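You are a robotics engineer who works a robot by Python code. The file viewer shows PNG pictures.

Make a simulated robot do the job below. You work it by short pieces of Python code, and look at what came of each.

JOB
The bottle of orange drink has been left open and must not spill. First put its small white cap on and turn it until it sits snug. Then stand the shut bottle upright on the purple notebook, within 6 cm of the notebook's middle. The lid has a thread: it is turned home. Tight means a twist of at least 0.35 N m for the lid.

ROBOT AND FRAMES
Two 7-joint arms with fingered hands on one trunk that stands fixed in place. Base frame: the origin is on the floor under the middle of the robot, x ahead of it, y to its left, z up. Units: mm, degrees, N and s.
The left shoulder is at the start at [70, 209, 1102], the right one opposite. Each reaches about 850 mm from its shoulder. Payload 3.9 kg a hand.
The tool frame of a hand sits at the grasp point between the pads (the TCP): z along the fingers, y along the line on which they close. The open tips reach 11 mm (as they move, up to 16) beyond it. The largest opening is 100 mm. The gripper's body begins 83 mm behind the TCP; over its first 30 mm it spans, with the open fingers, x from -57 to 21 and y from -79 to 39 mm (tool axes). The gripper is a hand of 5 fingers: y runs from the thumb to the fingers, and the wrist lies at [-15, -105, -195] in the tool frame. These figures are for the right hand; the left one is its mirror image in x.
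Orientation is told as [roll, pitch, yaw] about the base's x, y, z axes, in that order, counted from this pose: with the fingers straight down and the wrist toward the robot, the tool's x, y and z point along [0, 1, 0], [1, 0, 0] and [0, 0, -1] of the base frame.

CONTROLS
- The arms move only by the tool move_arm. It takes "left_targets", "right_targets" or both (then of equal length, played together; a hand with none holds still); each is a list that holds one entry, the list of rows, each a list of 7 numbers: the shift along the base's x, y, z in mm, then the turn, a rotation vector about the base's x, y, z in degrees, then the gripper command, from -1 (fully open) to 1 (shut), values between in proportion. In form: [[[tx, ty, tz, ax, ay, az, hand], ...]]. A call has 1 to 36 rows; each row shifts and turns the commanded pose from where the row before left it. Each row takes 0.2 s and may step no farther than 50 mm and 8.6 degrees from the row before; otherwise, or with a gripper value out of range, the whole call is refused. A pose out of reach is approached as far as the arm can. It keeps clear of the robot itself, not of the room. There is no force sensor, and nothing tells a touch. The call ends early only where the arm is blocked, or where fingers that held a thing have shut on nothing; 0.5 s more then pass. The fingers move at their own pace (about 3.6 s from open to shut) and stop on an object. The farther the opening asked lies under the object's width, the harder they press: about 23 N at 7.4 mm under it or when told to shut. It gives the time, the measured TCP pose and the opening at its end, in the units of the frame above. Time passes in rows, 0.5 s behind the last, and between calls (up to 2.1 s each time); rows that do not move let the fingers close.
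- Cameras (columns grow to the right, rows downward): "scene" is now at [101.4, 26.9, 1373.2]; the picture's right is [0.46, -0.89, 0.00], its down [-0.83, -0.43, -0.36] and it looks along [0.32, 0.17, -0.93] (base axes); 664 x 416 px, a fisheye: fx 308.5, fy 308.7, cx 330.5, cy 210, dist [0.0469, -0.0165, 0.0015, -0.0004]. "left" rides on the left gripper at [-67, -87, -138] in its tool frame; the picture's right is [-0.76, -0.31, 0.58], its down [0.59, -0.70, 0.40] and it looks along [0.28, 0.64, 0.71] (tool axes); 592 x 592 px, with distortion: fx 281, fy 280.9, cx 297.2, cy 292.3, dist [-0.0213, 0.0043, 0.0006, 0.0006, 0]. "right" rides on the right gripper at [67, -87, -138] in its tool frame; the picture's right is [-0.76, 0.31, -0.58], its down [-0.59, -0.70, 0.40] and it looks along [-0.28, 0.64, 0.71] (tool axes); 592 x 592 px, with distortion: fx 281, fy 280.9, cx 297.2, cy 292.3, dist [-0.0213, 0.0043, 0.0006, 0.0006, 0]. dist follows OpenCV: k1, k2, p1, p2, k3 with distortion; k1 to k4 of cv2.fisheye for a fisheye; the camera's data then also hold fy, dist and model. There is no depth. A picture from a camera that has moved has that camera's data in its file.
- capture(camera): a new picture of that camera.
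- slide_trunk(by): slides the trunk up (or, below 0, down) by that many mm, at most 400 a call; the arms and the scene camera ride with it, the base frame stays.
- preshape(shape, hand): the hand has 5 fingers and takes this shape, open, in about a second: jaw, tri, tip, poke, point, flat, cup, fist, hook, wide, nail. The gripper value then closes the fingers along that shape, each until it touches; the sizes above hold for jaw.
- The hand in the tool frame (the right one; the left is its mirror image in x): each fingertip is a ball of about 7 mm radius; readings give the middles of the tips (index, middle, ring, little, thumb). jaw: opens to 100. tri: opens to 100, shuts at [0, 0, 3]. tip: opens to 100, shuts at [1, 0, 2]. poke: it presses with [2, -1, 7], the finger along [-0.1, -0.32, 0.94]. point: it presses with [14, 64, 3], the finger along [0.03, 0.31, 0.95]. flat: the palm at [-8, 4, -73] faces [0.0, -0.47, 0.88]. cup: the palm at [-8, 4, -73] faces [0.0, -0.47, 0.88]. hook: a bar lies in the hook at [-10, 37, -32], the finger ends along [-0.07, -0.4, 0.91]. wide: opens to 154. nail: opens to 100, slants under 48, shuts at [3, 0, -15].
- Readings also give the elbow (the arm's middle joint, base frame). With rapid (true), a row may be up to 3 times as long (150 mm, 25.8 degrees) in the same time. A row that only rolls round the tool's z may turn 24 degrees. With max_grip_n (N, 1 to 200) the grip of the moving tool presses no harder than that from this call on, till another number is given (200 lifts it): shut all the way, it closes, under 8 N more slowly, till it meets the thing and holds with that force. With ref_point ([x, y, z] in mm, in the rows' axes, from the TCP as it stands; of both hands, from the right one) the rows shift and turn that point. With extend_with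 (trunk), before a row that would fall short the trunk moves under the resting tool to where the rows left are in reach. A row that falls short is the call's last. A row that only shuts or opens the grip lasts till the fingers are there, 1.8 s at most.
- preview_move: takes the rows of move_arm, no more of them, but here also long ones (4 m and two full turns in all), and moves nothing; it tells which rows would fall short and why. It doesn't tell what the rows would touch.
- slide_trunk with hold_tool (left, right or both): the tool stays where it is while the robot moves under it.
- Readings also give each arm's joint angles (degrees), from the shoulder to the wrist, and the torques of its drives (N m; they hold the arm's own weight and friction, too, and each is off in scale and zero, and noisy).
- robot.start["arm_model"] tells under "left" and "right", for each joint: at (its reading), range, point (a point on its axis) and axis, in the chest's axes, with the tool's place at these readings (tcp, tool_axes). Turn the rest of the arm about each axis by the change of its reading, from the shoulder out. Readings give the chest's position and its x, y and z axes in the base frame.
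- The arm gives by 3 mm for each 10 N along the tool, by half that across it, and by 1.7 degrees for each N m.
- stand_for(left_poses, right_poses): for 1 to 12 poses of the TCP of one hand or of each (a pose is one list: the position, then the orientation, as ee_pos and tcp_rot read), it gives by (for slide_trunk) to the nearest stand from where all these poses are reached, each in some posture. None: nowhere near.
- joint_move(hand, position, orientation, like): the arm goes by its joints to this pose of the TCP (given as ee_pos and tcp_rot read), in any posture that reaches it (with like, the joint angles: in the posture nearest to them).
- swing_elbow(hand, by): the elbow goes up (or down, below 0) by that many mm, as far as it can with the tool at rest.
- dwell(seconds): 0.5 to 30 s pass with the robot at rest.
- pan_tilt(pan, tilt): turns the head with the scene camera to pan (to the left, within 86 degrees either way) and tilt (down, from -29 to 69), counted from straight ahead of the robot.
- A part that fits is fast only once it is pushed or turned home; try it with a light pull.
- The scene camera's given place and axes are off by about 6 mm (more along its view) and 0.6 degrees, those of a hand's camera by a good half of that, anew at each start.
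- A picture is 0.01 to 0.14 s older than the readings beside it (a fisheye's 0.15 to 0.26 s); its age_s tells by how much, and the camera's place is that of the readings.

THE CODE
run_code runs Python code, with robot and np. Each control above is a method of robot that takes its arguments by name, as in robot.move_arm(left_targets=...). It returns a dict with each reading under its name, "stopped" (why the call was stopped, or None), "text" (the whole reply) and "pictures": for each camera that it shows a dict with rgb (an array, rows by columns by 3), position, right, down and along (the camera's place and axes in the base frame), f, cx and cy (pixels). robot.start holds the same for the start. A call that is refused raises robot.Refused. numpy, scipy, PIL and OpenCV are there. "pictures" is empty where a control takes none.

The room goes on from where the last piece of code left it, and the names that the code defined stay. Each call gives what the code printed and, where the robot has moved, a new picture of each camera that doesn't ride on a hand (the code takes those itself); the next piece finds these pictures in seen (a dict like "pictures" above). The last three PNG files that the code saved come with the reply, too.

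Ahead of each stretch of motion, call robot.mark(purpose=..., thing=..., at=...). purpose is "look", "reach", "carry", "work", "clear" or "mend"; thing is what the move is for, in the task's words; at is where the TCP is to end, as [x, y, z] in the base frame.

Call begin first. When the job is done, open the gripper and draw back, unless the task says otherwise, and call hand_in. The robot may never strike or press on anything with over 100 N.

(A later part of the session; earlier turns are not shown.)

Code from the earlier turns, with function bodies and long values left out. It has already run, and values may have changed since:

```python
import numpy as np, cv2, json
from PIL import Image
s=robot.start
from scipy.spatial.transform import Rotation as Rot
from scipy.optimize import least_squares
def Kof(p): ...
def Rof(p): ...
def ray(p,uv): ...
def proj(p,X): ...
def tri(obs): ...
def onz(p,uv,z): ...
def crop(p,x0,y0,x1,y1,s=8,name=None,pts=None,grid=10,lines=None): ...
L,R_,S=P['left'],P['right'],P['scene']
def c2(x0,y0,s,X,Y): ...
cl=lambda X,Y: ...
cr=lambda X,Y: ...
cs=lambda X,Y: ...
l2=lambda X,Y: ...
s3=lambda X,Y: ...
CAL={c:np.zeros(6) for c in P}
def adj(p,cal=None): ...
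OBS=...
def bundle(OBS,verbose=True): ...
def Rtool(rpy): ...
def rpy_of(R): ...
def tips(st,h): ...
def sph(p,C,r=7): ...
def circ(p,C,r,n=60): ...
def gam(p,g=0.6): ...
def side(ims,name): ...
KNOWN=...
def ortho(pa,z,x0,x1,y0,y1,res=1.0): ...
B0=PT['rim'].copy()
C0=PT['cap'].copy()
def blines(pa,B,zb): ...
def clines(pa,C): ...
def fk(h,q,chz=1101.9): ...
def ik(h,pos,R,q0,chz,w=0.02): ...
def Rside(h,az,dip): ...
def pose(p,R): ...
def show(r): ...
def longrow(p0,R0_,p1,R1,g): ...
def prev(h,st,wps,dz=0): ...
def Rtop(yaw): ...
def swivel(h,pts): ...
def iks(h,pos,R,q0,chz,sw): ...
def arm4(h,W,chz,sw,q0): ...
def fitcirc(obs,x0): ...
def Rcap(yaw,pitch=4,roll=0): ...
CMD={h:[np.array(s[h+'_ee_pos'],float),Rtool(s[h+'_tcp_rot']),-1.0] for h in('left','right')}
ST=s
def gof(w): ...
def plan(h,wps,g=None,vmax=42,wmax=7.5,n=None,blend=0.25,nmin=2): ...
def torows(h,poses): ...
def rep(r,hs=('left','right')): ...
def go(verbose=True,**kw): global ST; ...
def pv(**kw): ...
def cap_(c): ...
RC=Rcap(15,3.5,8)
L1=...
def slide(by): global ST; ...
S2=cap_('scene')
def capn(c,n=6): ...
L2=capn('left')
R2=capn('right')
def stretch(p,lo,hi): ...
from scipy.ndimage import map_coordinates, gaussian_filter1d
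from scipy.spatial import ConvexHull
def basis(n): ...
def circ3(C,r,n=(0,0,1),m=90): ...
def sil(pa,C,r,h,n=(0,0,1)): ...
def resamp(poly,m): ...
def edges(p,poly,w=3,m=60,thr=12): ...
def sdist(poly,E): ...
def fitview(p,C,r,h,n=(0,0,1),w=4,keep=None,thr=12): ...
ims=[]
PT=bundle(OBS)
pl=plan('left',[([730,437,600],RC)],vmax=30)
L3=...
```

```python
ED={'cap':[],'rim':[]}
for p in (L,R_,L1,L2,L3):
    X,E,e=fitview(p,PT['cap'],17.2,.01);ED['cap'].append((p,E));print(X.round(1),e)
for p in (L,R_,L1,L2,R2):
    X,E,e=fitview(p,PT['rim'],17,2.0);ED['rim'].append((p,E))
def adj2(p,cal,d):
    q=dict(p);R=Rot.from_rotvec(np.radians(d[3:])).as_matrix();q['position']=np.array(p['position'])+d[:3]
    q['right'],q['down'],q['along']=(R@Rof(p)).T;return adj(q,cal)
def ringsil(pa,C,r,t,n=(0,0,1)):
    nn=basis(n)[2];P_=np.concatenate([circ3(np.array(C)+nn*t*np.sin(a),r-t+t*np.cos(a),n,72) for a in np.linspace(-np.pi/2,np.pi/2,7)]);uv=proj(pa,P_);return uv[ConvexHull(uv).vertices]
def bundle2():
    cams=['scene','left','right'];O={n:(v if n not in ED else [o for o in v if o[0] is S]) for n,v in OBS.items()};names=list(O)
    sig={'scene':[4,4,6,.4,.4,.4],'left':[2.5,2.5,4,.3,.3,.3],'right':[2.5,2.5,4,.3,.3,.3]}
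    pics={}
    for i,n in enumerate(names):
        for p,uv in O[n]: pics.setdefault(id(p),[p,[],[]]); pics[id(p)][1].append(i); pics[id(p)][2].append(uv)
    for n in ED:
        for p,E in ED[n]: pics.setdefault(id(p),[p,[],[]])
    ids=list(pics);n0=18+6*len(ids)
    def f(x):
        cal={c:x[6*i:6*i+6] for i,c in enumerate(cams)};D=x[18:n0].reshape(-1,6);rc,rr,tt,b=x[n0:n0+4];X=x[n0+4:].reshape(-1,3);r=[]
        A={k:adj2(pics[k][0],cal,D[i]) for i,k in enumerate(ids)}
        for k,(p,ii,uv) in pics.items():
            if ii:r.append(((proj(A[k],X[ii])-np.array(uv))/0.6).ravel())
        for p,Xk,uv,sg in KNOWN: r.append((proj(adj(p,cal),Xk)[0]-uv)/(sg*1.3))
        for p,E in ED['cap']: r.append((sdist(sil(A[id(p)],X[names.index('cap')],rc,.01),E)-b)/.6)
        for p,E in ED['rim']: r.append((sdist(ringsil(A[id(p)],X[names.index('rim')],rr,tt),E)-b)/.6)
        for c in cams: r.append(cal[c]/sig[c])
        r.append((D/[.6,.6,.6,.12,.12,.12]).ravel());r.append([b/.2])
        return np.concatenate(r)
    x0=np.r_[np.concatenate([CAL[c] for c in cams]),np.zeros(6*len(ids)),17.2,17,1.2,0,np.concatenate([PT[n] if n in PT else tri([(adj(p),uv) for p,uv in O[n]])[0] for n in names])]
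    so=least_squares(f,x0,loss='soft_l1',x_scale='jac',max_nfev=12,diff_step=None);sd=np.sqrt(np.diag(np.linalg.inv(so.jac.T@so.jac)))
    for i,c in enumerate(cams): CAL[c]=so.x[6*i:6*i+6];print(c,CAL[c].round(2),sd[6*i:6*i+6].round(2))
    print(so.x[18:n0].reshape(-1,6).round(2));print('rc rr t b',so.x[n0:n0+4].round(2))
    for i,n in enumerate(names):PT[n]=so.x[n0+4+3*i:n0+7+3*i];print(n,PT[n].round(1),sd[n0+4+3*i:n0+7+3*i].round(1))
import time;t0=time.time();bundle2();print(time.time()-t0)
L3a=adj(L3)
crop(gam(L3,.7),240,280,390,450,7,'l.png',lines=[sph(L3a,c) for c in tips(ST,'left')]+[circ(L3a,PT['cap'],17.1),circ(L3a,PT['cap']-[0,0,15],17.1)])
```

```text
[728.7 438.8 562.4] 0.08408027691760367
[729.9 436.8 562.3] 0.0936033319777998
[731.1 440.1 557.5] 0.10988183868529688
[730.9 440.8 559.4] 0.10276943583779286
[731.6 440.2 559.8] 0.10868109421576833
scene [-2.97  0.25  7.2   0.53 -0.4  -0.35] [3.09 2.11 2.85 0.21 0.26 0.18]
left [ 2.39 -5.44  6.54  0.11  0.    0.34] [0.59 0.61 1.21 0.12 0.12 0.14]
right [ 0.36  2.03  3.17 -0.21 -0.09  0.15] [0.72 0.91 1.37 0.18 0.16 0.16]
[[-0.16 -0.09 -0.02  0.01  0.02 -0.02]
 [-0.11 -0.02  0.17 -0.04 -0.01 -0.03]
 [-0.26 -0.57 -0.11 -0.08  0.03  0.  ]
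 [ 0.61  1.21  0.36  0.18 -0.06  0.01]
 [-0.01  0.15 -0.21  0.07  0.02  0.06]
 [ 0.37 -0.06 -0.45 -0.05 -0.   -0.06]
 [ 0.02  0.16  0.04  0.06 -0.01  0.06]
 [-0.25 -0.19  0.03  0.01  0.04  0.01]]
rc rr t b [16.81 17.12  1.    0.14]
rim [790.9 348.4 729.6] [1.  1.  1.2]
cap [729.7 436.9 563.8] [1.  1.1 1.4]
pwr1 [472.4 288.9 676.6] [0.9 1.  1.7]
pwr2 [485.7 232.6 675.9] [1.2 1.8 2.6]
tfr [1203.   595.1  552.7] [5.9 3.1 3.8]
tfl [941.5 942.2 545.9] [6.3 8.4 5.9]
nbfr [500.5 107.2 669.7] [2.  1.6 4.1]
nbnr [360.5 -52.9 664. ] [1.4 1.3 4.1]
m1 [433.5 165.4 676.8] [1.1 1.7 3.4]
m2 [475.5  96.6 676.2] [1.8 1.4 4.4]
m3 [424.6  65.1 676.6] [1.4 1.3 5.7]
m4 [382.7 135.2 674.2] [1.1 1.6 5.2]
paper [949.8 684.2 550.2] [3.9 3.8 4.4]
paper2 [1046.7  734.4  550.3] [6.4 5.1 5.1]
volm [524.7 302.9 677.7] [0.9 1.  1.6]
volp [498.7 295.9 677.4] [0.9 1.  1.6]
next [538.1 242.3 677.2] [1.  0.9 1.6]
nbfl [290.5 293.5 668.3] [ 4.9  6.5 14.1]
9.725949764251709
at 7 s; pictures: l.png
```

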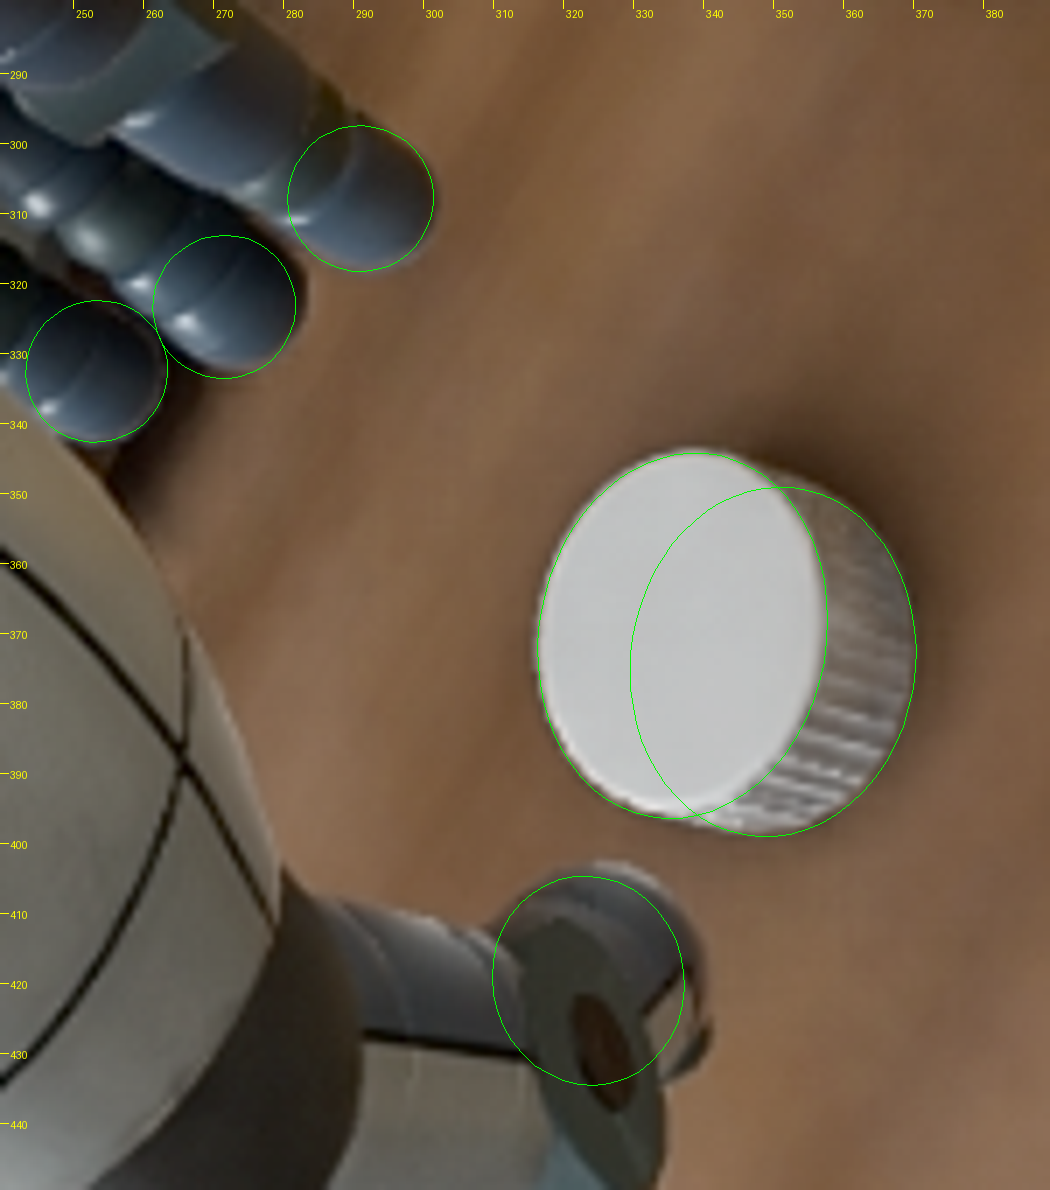

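```python
tg=PT['cap']-RC@[2,0,3.7];tg[2]=562.2;print(tg)
robot.mark(purpose='reach',thing='small white cap',at=[float(v) for v in tg])
pl=plan('left',[(tg,RC)],vmax=14)
if pv(left=pl):
    go(left=pl)
    L4=capn('left',2);L4a=adj(L4)
    X,E,e=fitview(L4,PT['cap'],16.9,.01);print(X,e,tips(ST,'left').round(1))
    crop(gam(L4,.7),230,280,380,450,7,'l.png',pts=E,lines=[sph(L4a,c) for c in tips(ST,'left')]+[circ(L4a,PT['cap'],17),circ(L4a,PT['cap']-[0,0,15],17)])
```

```text
[730.17673565 434.46003752 562.2       ]
every row is in reach
t 8.6 stopped None chest [-1.3, -0.6, 902.7]
left
  ee_pos=[728.5, 433.6, 564.9]
  tcp_rot=[7.8, -3.3, 15.2]
  opening=58.6
  elbow=[360.4, 225.9, 891.9]
  joint angles=[92.5, -0.4, -47.2, 46.5, -111.4, 27.0, 134.1]
  joint torques=[18.87, -0.54, -4.87, -4.12, 0.15, -0.43, 0.09]
  fingertips=[[-6.2, 36.4, 4.3], [11.6, 35.7, 3.8], [26.0, 36.6, 0.7], [42.1, 37.4, -14.4], [-0.1, -36.7, 3.4]]
  cmd [730.2 434.5 562.2] [ 8.  -3.5 15. ]
 ! left joints allow a turn about the tool's z of: [30.0, -10.0]
[728.00659728 436.30950703 563.26820241] 0.10894055120331814 [[765.3 437.8 561.9]
 [759.9 454.6 564.8]
 [756.8 468.1 569.8]
 [753.  481.5 587. ]
 [693.2 424.4 559.4]]
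at 9 s; pictures: scene, l.png
```

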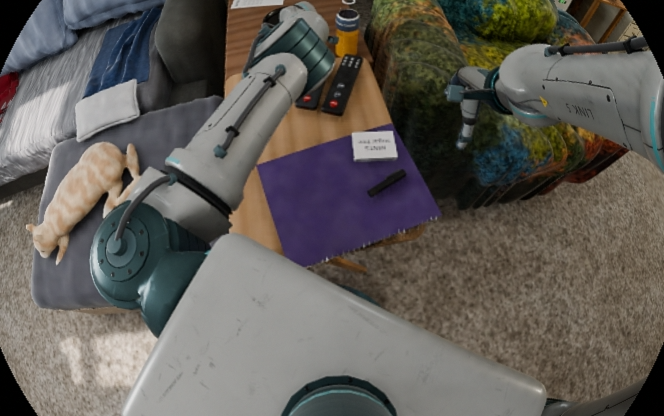

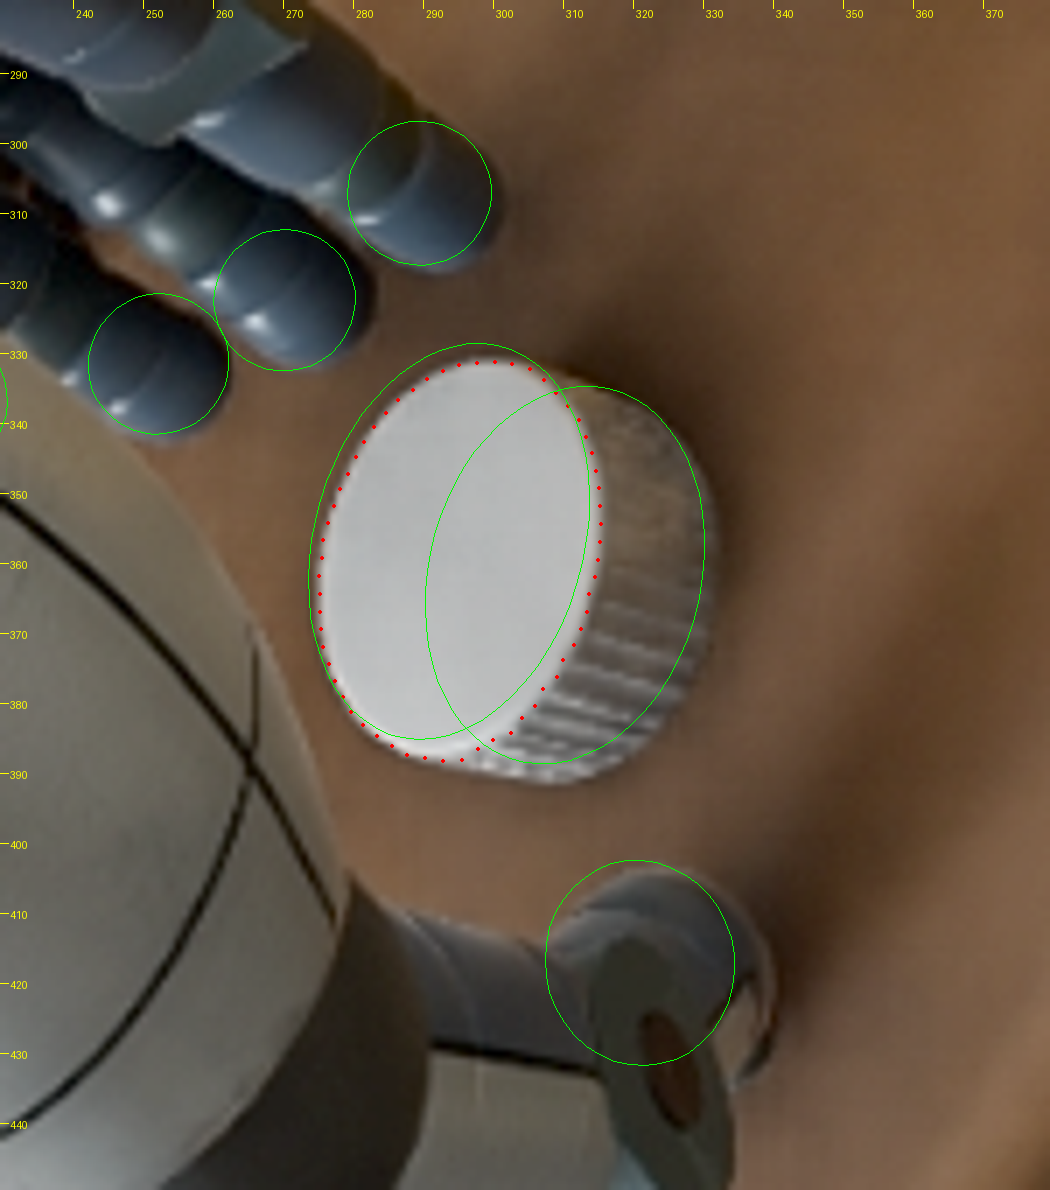

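```python
def hold(h,g,n=1): return [(CMD[h][0].copy(),CMD[h][1].copy(),g)]*n
go(left=hold('left',gof(23),2),max_grip_n=12)
L5=capn('left',2);L5a=adj(L5)
def fitpose(p,C,r,h,n,keep=None,w=4,thr=12):
    pa=adj(p);x=np.r_[C,0,0];a,b,n0=basis(n);N=lambda x:(n0+a*x[3]+b*x[4])/np.linalg.norm(n0+a*x[3]+b*x[4])
    for ww in (w,2,2):
        E=edges(p,sil(pa,x[:3],r,h,N(x)),ww,m=90,thr=thr)
        if keep is not None:E=E[keep(E)]
        so=least_squares(lambda x:sdist(sil(pa,x[:3],r,h,N(x)),E),x,loss='cauchy',f_scale=.2,x_scale=[1,1,1,.02,.02]);x=so.x
    return x[:3],N(x),E,np.median(np.abs(so.fun))
CAMT={'left':(np.array([-67,-87,-138.]),None)}
def camtool(h):
    ps=[q for q in ALLP if q['cam']==h];t=[];Rs=[]
    for q in ps:
        st=q.get('st',s);R=Rtool(st[h+'_tcp_rot']);t.append(R.T@(q['position']-np.array(st[h+'_ee_pos'])));Rs.append(R.T@Rof(q))
    print(np.round(t,1));return np.median(t,0),Rot.from_matrix(Rs).mean().as_matrix()
ALLP=[L,R_,L1,L2,R2,L3,L4,L5]
CT={h:camtool(h) for h in('left','right')}
def toolof(p):
    t,Rc=CT[p['cam']];R=Rof(p)@Rc.T;return np.array(p['position'])-R@t,R
for q in (L3,L4,L5):
    X,n,E,e=fitpose(q,PT['cap'],16.9,.01,(0,0,1));o,R=toolof(q);print(X.round(1),n.round(3),round(e,2),'tool',o.round(1),(R.T@(X-o)).round(1))
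crop(gam(L5,.7),230,280,380,450,7,'l.png',pts=E,lines=[sph(L5a,c) for c in tips(ST,'left')]+[sil(L5a,X,17,15,n)])
```

```text
t 10.3 stopped None chest [-1.1, -0.4, 902.6]
left
  ee_pos=[728.2, 432.8, 563.9]
  tcp_rot=[7.8, -3.6, 15.2]
  opening=24.3
  elbow=[360.4, 225.9, 891.9]
  joint angles=[92.5, -0.4, -46.9, 46.6, -111.0, 26.6, 133.8]
  joint torques=[19.51, 0.19, -4.51, -3.53, 0.18, -0.4, 0.01]
  fingertips=[[-7.1, 16.7, 4.5], [11.2, 16.4, 3.8], [26.9, 11.0, 1.0], [42.4, 11.5, -11.0], [1.7, -24.2, 1.8]]
  cmd [730.2 434.5 562.2] [ 8.  -3.5 15. ]
 ! left joints allow a turn about the tool's z of: [30.0, -10.0]
[[ -65.3  -87.6 -137. ]
 [ -67.   -85.8 -137.5]
 [ -65.5  -86.8 -138. ]
 [ -65.9  -86.3 -135.9]
 [ -67.3  -88.2 -136.5]
 [ -65.6  -85.7 -136.8]]
[[  67.5  -86.6 -140.2]
 [  66.4  -87.9 -136.3]]
[730.  437.  563.9] [-0.009  0.011  1.   ] 0.09 tool [730.6 437.  600.2] [-4.7 -2.6 35.9]
[728.2 436.7 562.8] [-0.011 -0.001  1.   ] 0.1 tool [727.3 432.  564.3] [4.  2.1 2.2]
[726.6 437.4 563.2] [ 0.004 -0.004  1.   ] 0.11 tool [728.8 433.1 563.6] [ 4.6 -1.   1. ]
at 10 s; pictures: scene, l.png
```

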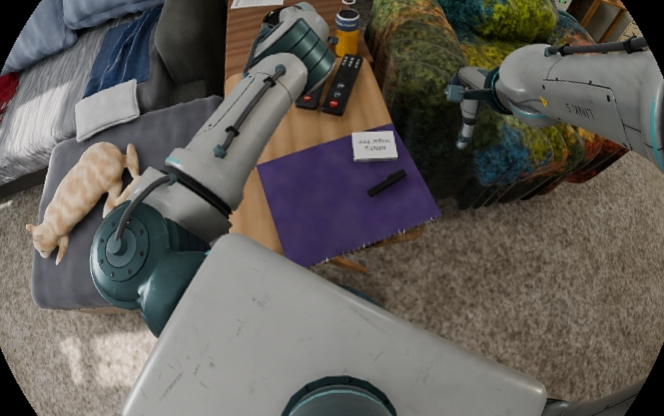

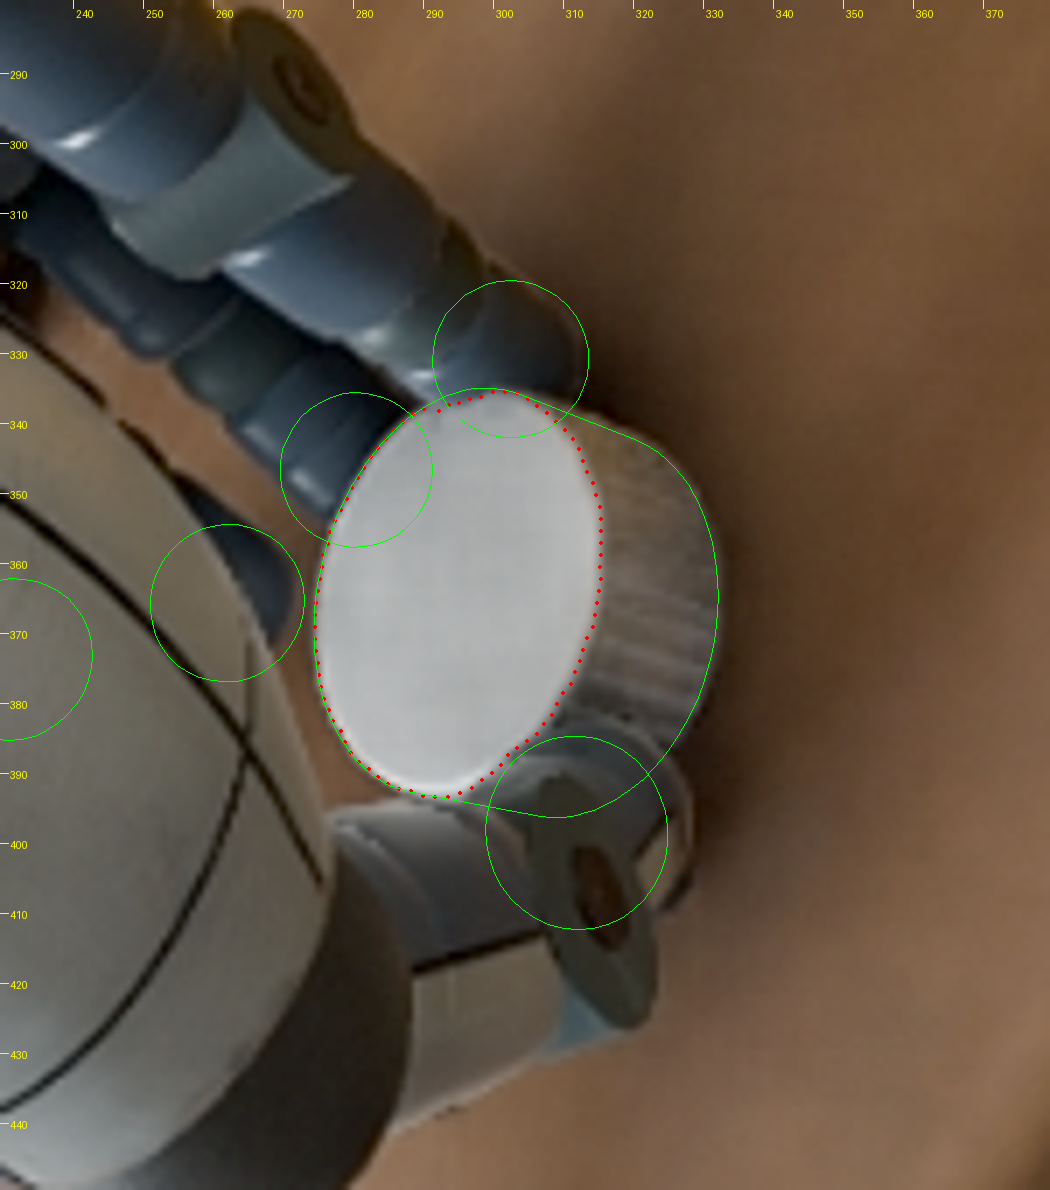

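```python
CT={'left':(np.array([-66.7,-86.8,-137.6]),CT['left'][1]),'right':(np.array([66.7,-86.8,-137.6]),CT['right'][1])}
robot.mark(purpose='carry',thing='small white cap',at=[792,347,748])
go(left=plan('left',[([730,433,600],RC)],vmax=14))
def incap(q,r=16.6,C=None,n=None,keep=None,name=None):
    o,R=toolof(q);X,n,E,e=fitpose(q,o+R@(CAPT if C is None else C),r,.01,R@(CAPN if n is None else n),keep=keep)
    print('cap top',X.round(1),'n',n.round(3),'err',round(e,2),len(E),'| tool',o.round(1),'in tool',(R.T@(X-o)).round(1),(R.T@n).round(3));return X,n,E
CAPT=np.array([2.2,-3,-2.4]);CAPN=RC.T@[0,0,1]
incap(L5);L6=capn('left',2);X,n,E=incap(L6);L6a=adj(L6)
crop(gam(L6,.7),230,280,380,450,7,'l.png',pts=E,lines=[sph(L6a,c) for c in tips(ST,'left')]+[sil(L6a,X,16.6,15,n)])
```

```text
t 11.8 stopped None chest [-1.0, 0.4, 900.6]
left
  ee_pos=[729.3, 430.5, 598.3]
  tcp_rot=[7.8, -3.6, 15.2]
  opening=24.3
  elbow=[360.8, 220.9, 921.8]
  joint angles=[98.1, -1.8, -46.0, 51.2, -114.2, 28.3, 133.3]
  joint torques=[21.34, -0.73, -6.19, -5.37, 0.16, -0.44, 0.07]
  fingertips=[[-7.1, 16.7, 4.5], [11.2, 16.4, 3.8], [27.5, 9.0, 0.5], [42.0, 10.7, -11.0], [1.0, -25.4, 3.6]]
  cmd [730. 433. 600.] [ 8.  -3.5 15. ]
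 ! left joints allow a turn about the tool's z of: [40.0, -20.0]
cap top [725.6 435.5 565.3] n [ 0.004 -0.004  1.   ] err 0.11 89 | tool [728.7 434.2 563.1] in tool [ 2.3 -2.6 -2. ] [ 0.131  0.063 -0.989]
cap top [726.4 431.8 600.1] n [-0.015  0.004  1.   ] err 0.15 90 | tool [730.  430.8 598.5] in tool [ 2.1 -3.1 -1.5] [ 0.143  0.048 -0.989]
at 12 s; pictures: scene, l.png
```

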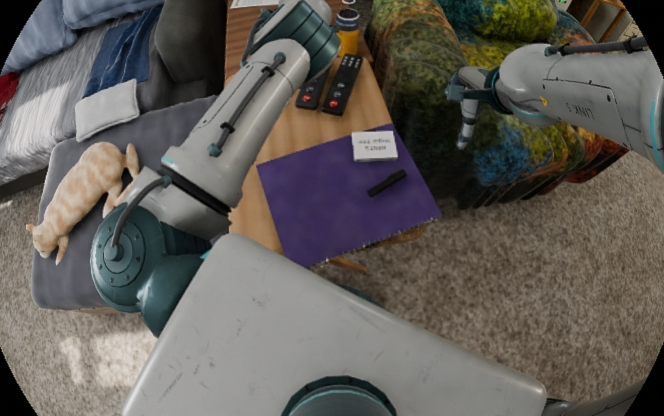

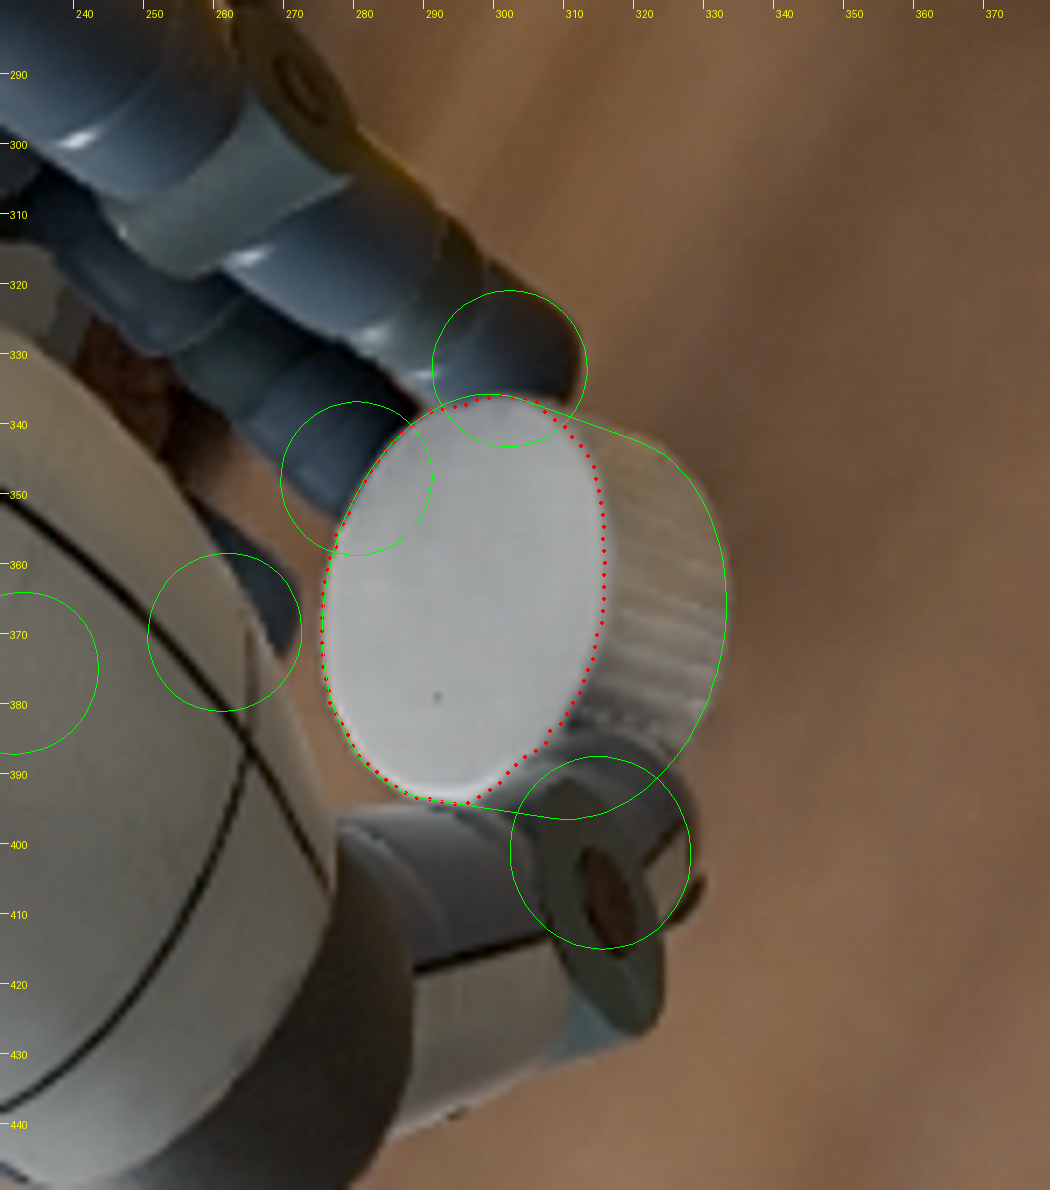

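```python
CAPT=np.array([2.1,-3.1,-1.5])
def Rz(a): return Rot.from_euler('z',a,degrees=True).as_matrix()
RIM=np.array([790.5,348,730.3])
for d in (10,5,0,-5,-10,-15,-20,-25):
    R=Rz(d)@RC;print(d,[round(np.linalg.norm(RIM+[0,0,h]-R@CAPT+R@[15,-105,-195]-[70,208.7,902]),1) for h in (42,17)])
RP=Rz(0)@RC
hv=RIM+[0,0,42]-RP@CAPT
pl=plan('left',[([733,426,770],RC),([762,388,782],RP),(hv,RP)],vmax=32)
if pv(left=pl):
    go(left=pl)
    L7=capn('left',4);R7=capn('right',4);X,n,E=incap(L7);L7a=adj(L7);R7a=adj(R7)
    crop(gam(L7,.7),240,300,420,480,6,'l.png',lines=[sil(L7a,X,16.6,15,n),ringsil(L7a,RIM,17.1,1),circ(L7a,RIM+[0,0,14],14)])
    crop(gam(R7,.7),230,0,320,90,11,'r.png',lines=[sil(R7a,X,16.6,15,n),ringsil(R7a,RIM,17.1,1)])
```

```text
10 [np.float64(631.1), np.float64(629.3)]
5 [np.float64(627.4), np.float64(625.6)]
0 [np.float64(624.6), np.float64(622.8)]
-5 [np.float64(622.9), np.float64(621.1)]
-10 [np.float64(622.1), np.float64(620.3)]
-15 [np.float64(622.4), np.float64(620.6)]
-20 [np.float64(623.7), np.float64(621.9)]
-25 [np.float64(626.0), np.float64(624.2)]
every row is in reach
t 14.5 stopped None chest [-0.5, -0.3, 901.5]
left
  ee_pos=[793.2, 346.2, 770.1]
  tcp_rot=[8.0, -3.4, 15.2]
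  opening=25.3
  elbow=[355.3, 219.4, 944.7]
  joint angles=[100.3, -3.5, -67.6, 24.5, -134.4, 58.3, 159.9]
  joint torques=[23.69, -0.51, -4.17, -3.3, 0.06, -0.74, -0.02]
  fingertips=[[-6.3, 16.7, 3.8], [11.2, 16.4, 3.8], [27.5, 9.0, 0.5], [42.0, 10.7, -11.0], [-0.3, -26.2, 2.7]]
  cmd [794.1 347.  770.7] [ 8.  -3.5 15. ]
 ! left joints allow a turn about the tool's z of: [10.0, -10.0]
cap top [788.4 346.5 772.1] n [-0.029  0.021  0.999] err 0.13 85 | tool [792.2 345.8 770.6] in tool [ 1.9 -3.4 -1.5] [ 0.165  0.036 -0.986]
at 14 s; pictures: scene, l.png, r.png
```

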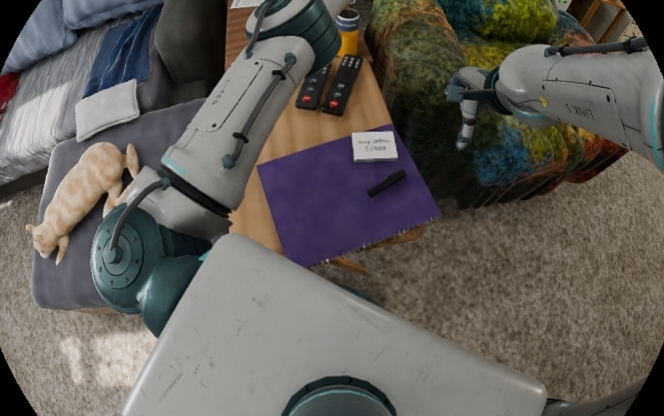

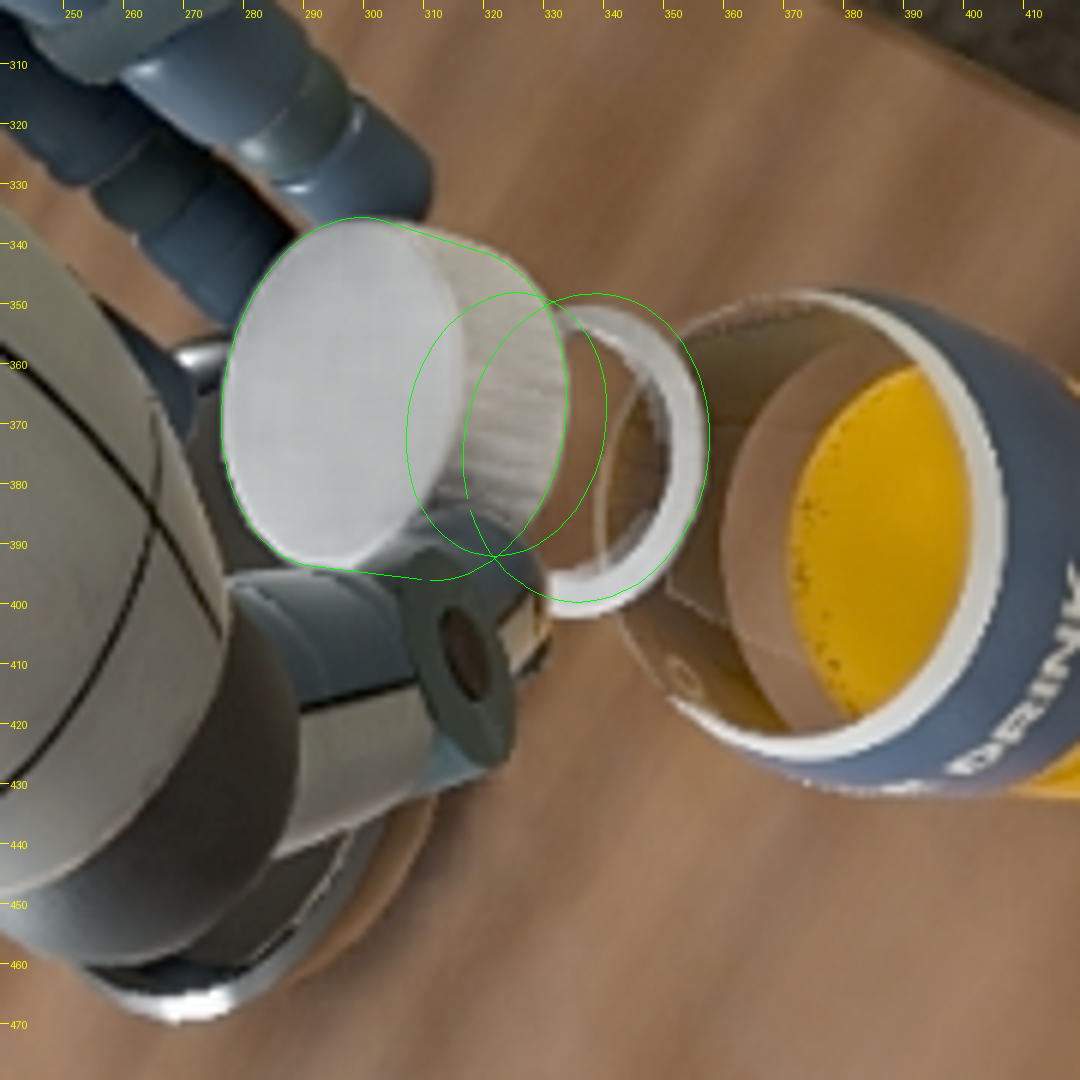

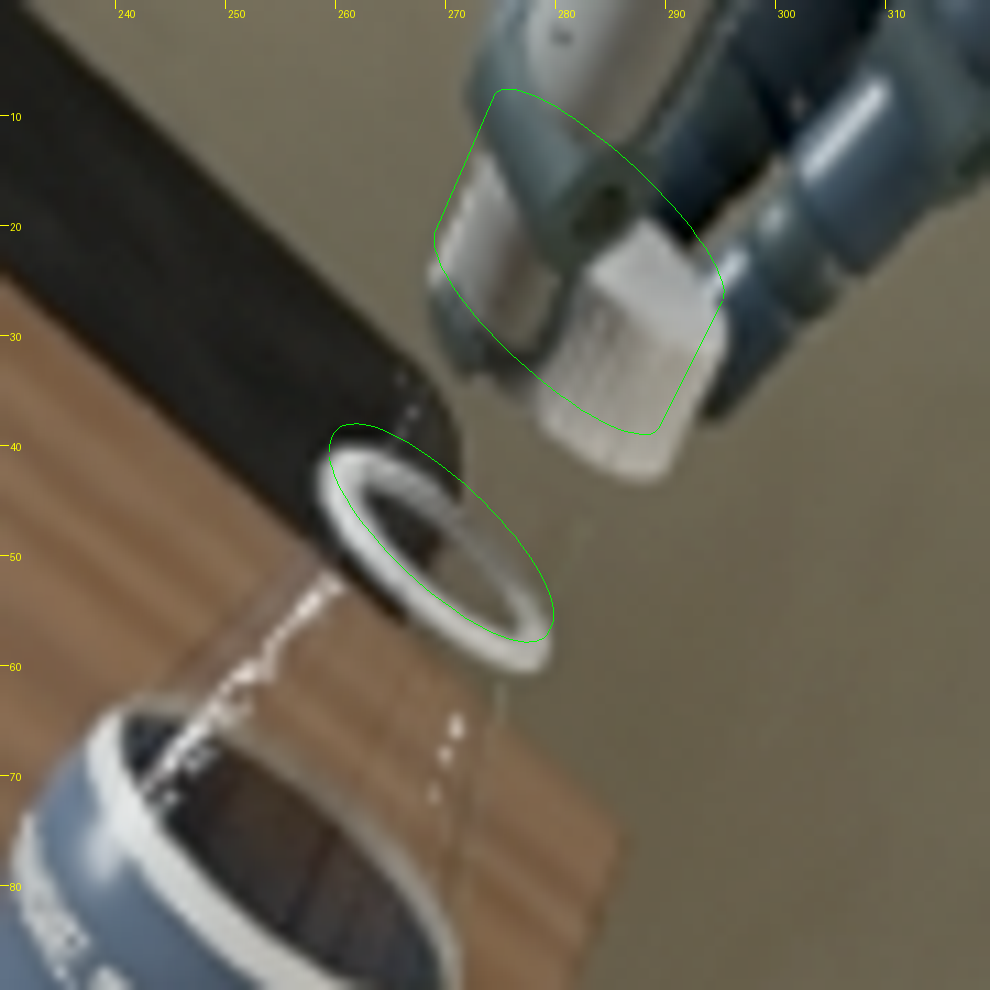

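```python
def fitring(p,C,keep=None,r=17.12,t=1.0,n=(0,0,1),z=None,b=.14):
    pa=adj(p);C=np.array(C,float)
    for ww in (4,2,2):
        E=edges(p,ringsil(pa,C,r,t,n),ww,m=90)
        if keep is not None:E=E[keep(E)]
        so=least_squares(lambda x:np.r_[sdist(ringsil(pa,x,r,t,n),E)-b] if z is None else sdist(ringsil(pa,[x[0],x[1],z],r,t,n),E)-b,C if z is None else C[:2],loss='cauchy',f_scale=.3);C=so.x if z is None else np.r_[so.x,z]
    return C,E,np.median(np.abs(so.fun))
kp=lambda E:E[:,0]>334
Cr,Er,e=fitring(L7,RIM,kp);print('ring free',Cr.round(1),e,len(Er))
for z in (729.5,730.3,731): print(fitring(L7,RIM,kp,z=z)[0].round(1))
for r in (16.4,16.6,16.8): incap(L7,r)
for q in (L1,L2): print(fitring(q,RIM)[0].round(1))
print('cam',L7a['position'])
Cr2,Er2,e=fitring(R7,RIM,z=730.3);print(Cr2)
duv=proj(R7a,Cr2)[0]-proj(R7a,Cr)[0]
crop(gam(R7,.7),245,0,310,70,14,'r.png',lines=[sil(R7a,X,16.6,15,n)+duv,sil(R7a,X,16.6,.01,n)+duv,ringsil(R7a,Cr,17.1,1)+duv])
crop(gam(L7,.7),265,325,370,415,11,'l.png',pts=np.r_[E,Er],lines=[sil(L7a,X,16.6,15,n),sil(L7a,X,16.6,.01,n),ringsil(L7a,Cr,17.1,1)])
```

```text
ring free [789.  348.7 731. ] 0.1342545515485506 48
[789.6 349.6 729.5]
[789.3 349.1 730.3]
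[789.1 348.8 731. ]
cap top [787.7 345.1 773.5] n [-0.029  0.02   0.999] err 0.11 85 | tool [792.2 345.8 770.6] in tool [ 1.  -4.3 -3.1] [ 0.164  0.036 -0.986]
cap top [788.4 346.5 772.1] n [-0.029  0.021  0.999] err 0.13 85 | tool [792.2 345.8 770.6] in tool [ 1.9 -3.4 -1.5] [ 0.165  0.036 -0.986]
cap top [789.1 347.7 770.7] n [-0.028  0.02   0.999] err 0.12 85 | tool [792.2 345.8 770.6] in tool [ 2.7 -2.5  0.1] [ 0.164  0.037 -0.986]
[790.9 347.8 730.2]
[790.3 348.6 730.2]
cam [731.64125752 238.56983033 888.55489416]
[784.78819864 342.33940472 730.3       ]
at 14 s; pictures: r.png, l.png
```

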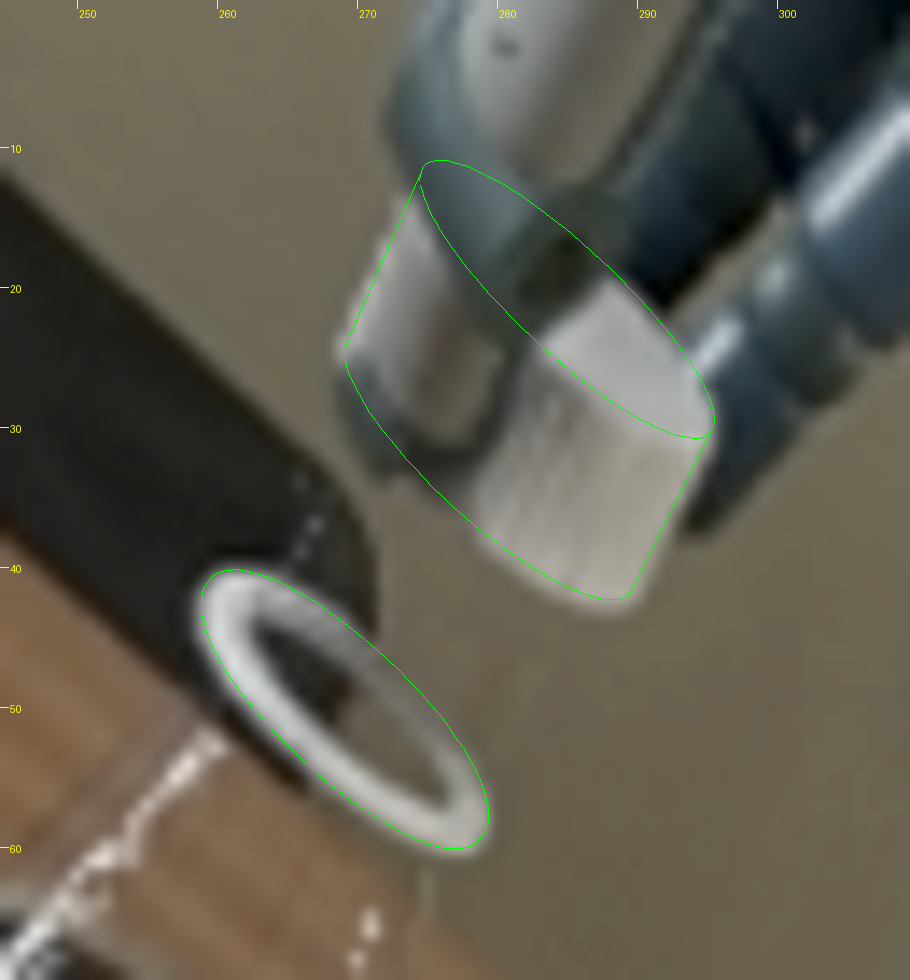

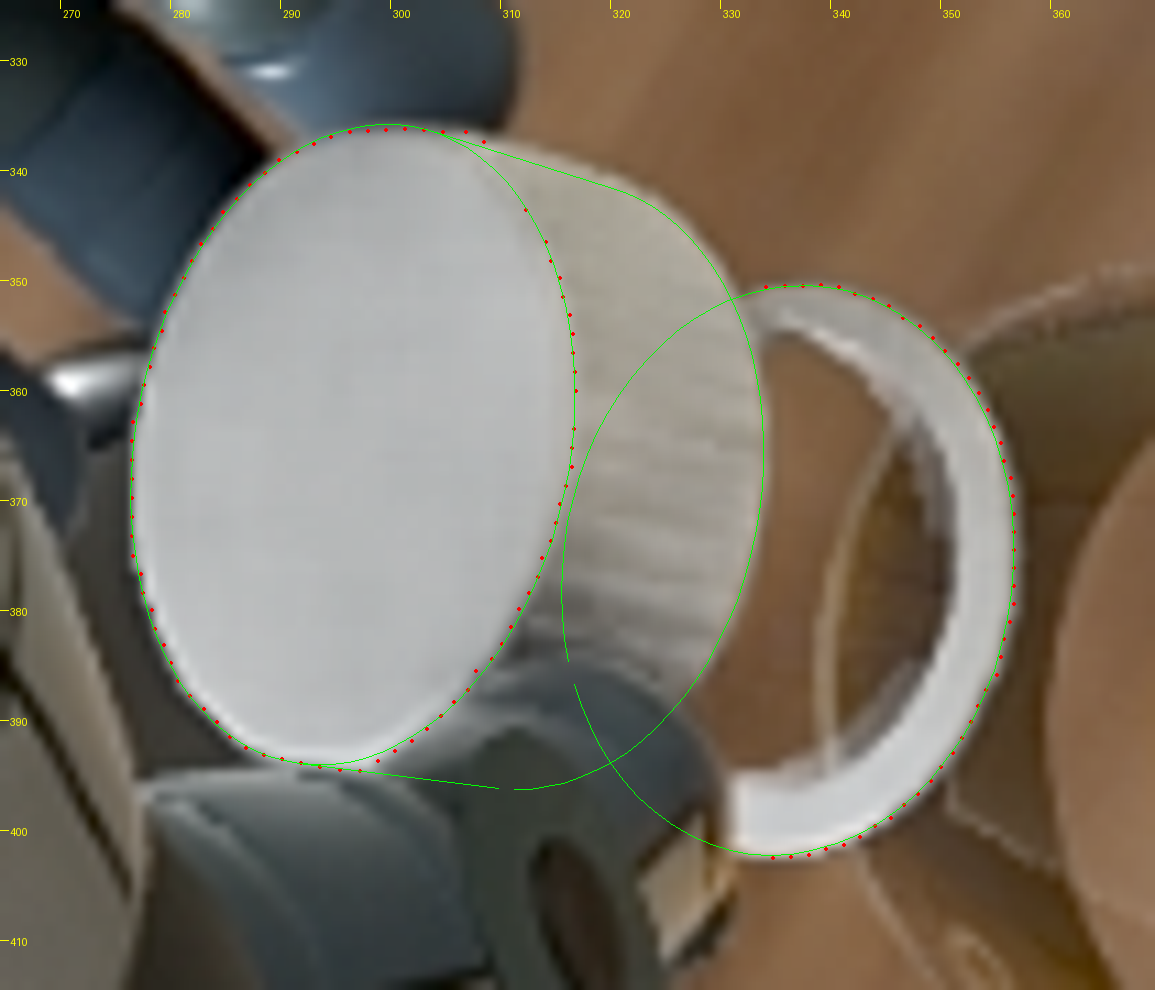

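```python
def rel(h,d,n=2,g=None): return plan(h,[(CMD[h][0]+np.array(d,float),CMD[h][1])],n=n,g=g)
def chk(kx=334):
    q=capn('left',3);X,n,E=incap(q,16.67);qa=adj(q)
    hull=sil(qa,X,17,15.3,n)
    Cr,Er,e=fitring(q,RIM,lambda E:(sdist(hull,E)>1.5)&(np.hypot(E[:,0]-315,E[:,1]-400)>19),z=730.5);print('ring',Cr.round(1),round(e,2),len(Er),'cap mid - ring',(X-7.5*n-Cr).round(1))
    w=capn('right',3);wa=adj(w);duv=proj(R7a,Cr2)[0]-proj(wa,Cr)[0]
    side([crop(gam(q,.7),265,325,370,415,8,pts=np.r_[E,Er],lines=[sil(qa,X,16.67,15,n),ringsil(qa,Cr,17.1,1)]),crop(gam(w,.7),245,10,305,70,12,lines=[sil(wa,X,16.67,15,n)+duv,ringsil(wa,Cr,17.1,1)+duv])],'l.png')
    return q,w
go(left=rel('left',[0.4,2.2,-10],3));L8,R8=chk()
```

```text
t 15.6 stopped None chest [-0.7, -0.5, 901.5]
left
  ee_pos=[794.6, 349.3, 760.7]
  tcp_rot=[7.8, -3.5, 15.2]
  opening=24.4
  elbow=[354.6, 224.1, 933.2]
  joint angles=[99.0, -2.3, -67.9, 22.5, -134.3, 57.8, 160.8]
  joint torques=[21.06, 0.47, -3.63, -2.7, -0.11, -0.35, -0.02]
  fingertips=[[-5.7, 15.8, 3.9], [11.2, 16.4, 3.8], [27.5, 9.0, 0.5], [42.0, 10.7, -11.0], [1.3, -27.8, 3.6]]
  cmd [794.5 349.2 760.7] [ 8.  -3.5 15. ]
 ! left joints allow a turn about the tool's z of: [10.0, 0.0]
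cap top [789.5 347.1 764.2] n [ 0.019 -0.005  1.   ] err 0.11 86 | tool [794.  347.1 761.5] in tool [ 1.5 -4.1 -2.8] [ 0.126  0.078 -0.989]
ring [788.9 348.  730.5] 0.05 43 cap mid - ring [ 0.5 -0.9 26.2]
at 16 s; pictures: scene, l.png
```

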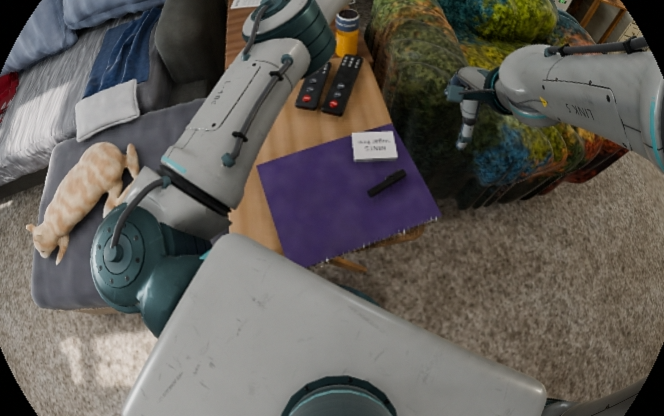

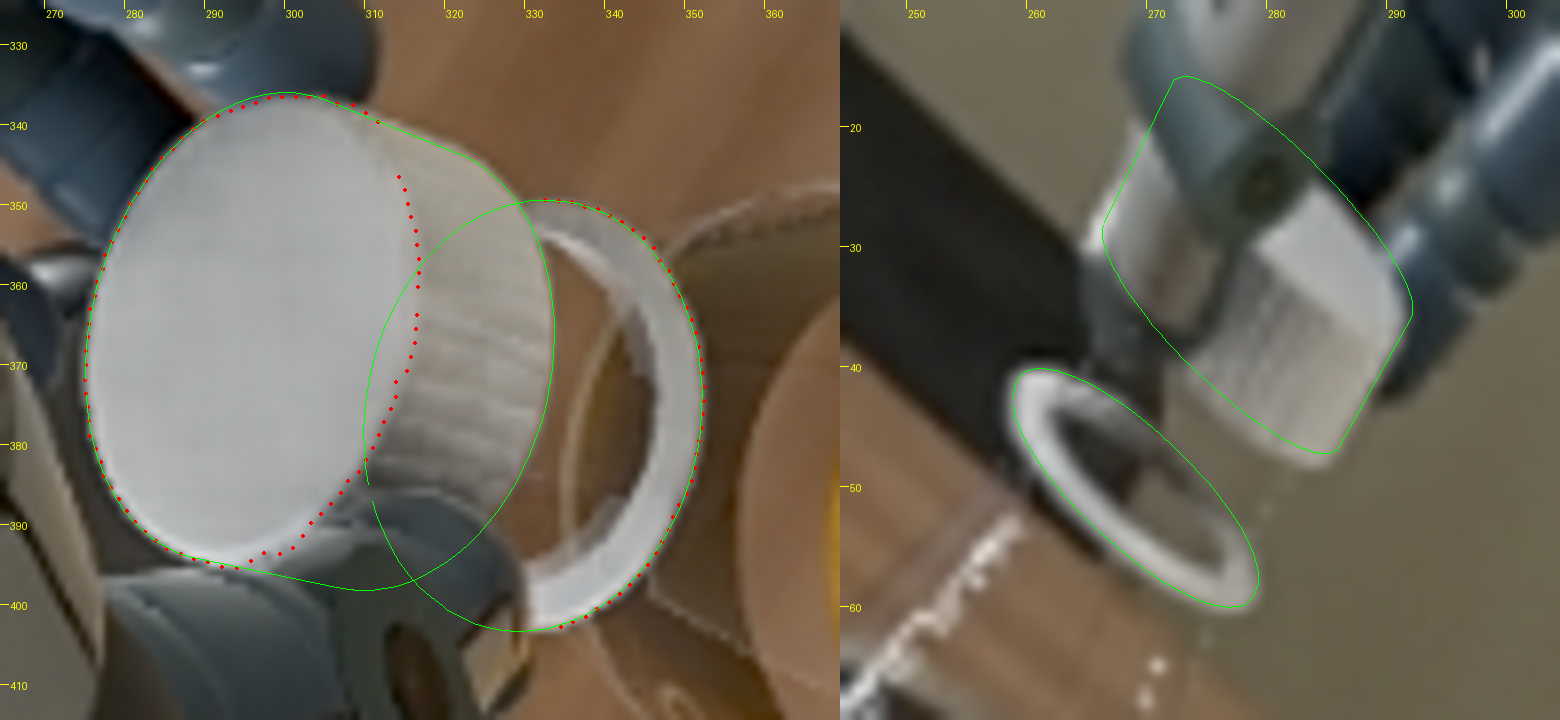

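```python
L2a=adj(L2);C2=fitring(L2,RIM)[0]
a=crop(stretch(L2,35,120),268,45,360,150,8)
b=crop(stretch(L2,35,120),268,45,360,150,8,lines=[circ(L2a,C2+[0,0,h],14.2) for h in (1,13)])
side([a,b],'l.png')
side([crop(q,255,310,345,425,6) for q in (L6,L7,L8)],'l2.png')
```

```text
at 16 s; pictures: l.png, l2.png
```

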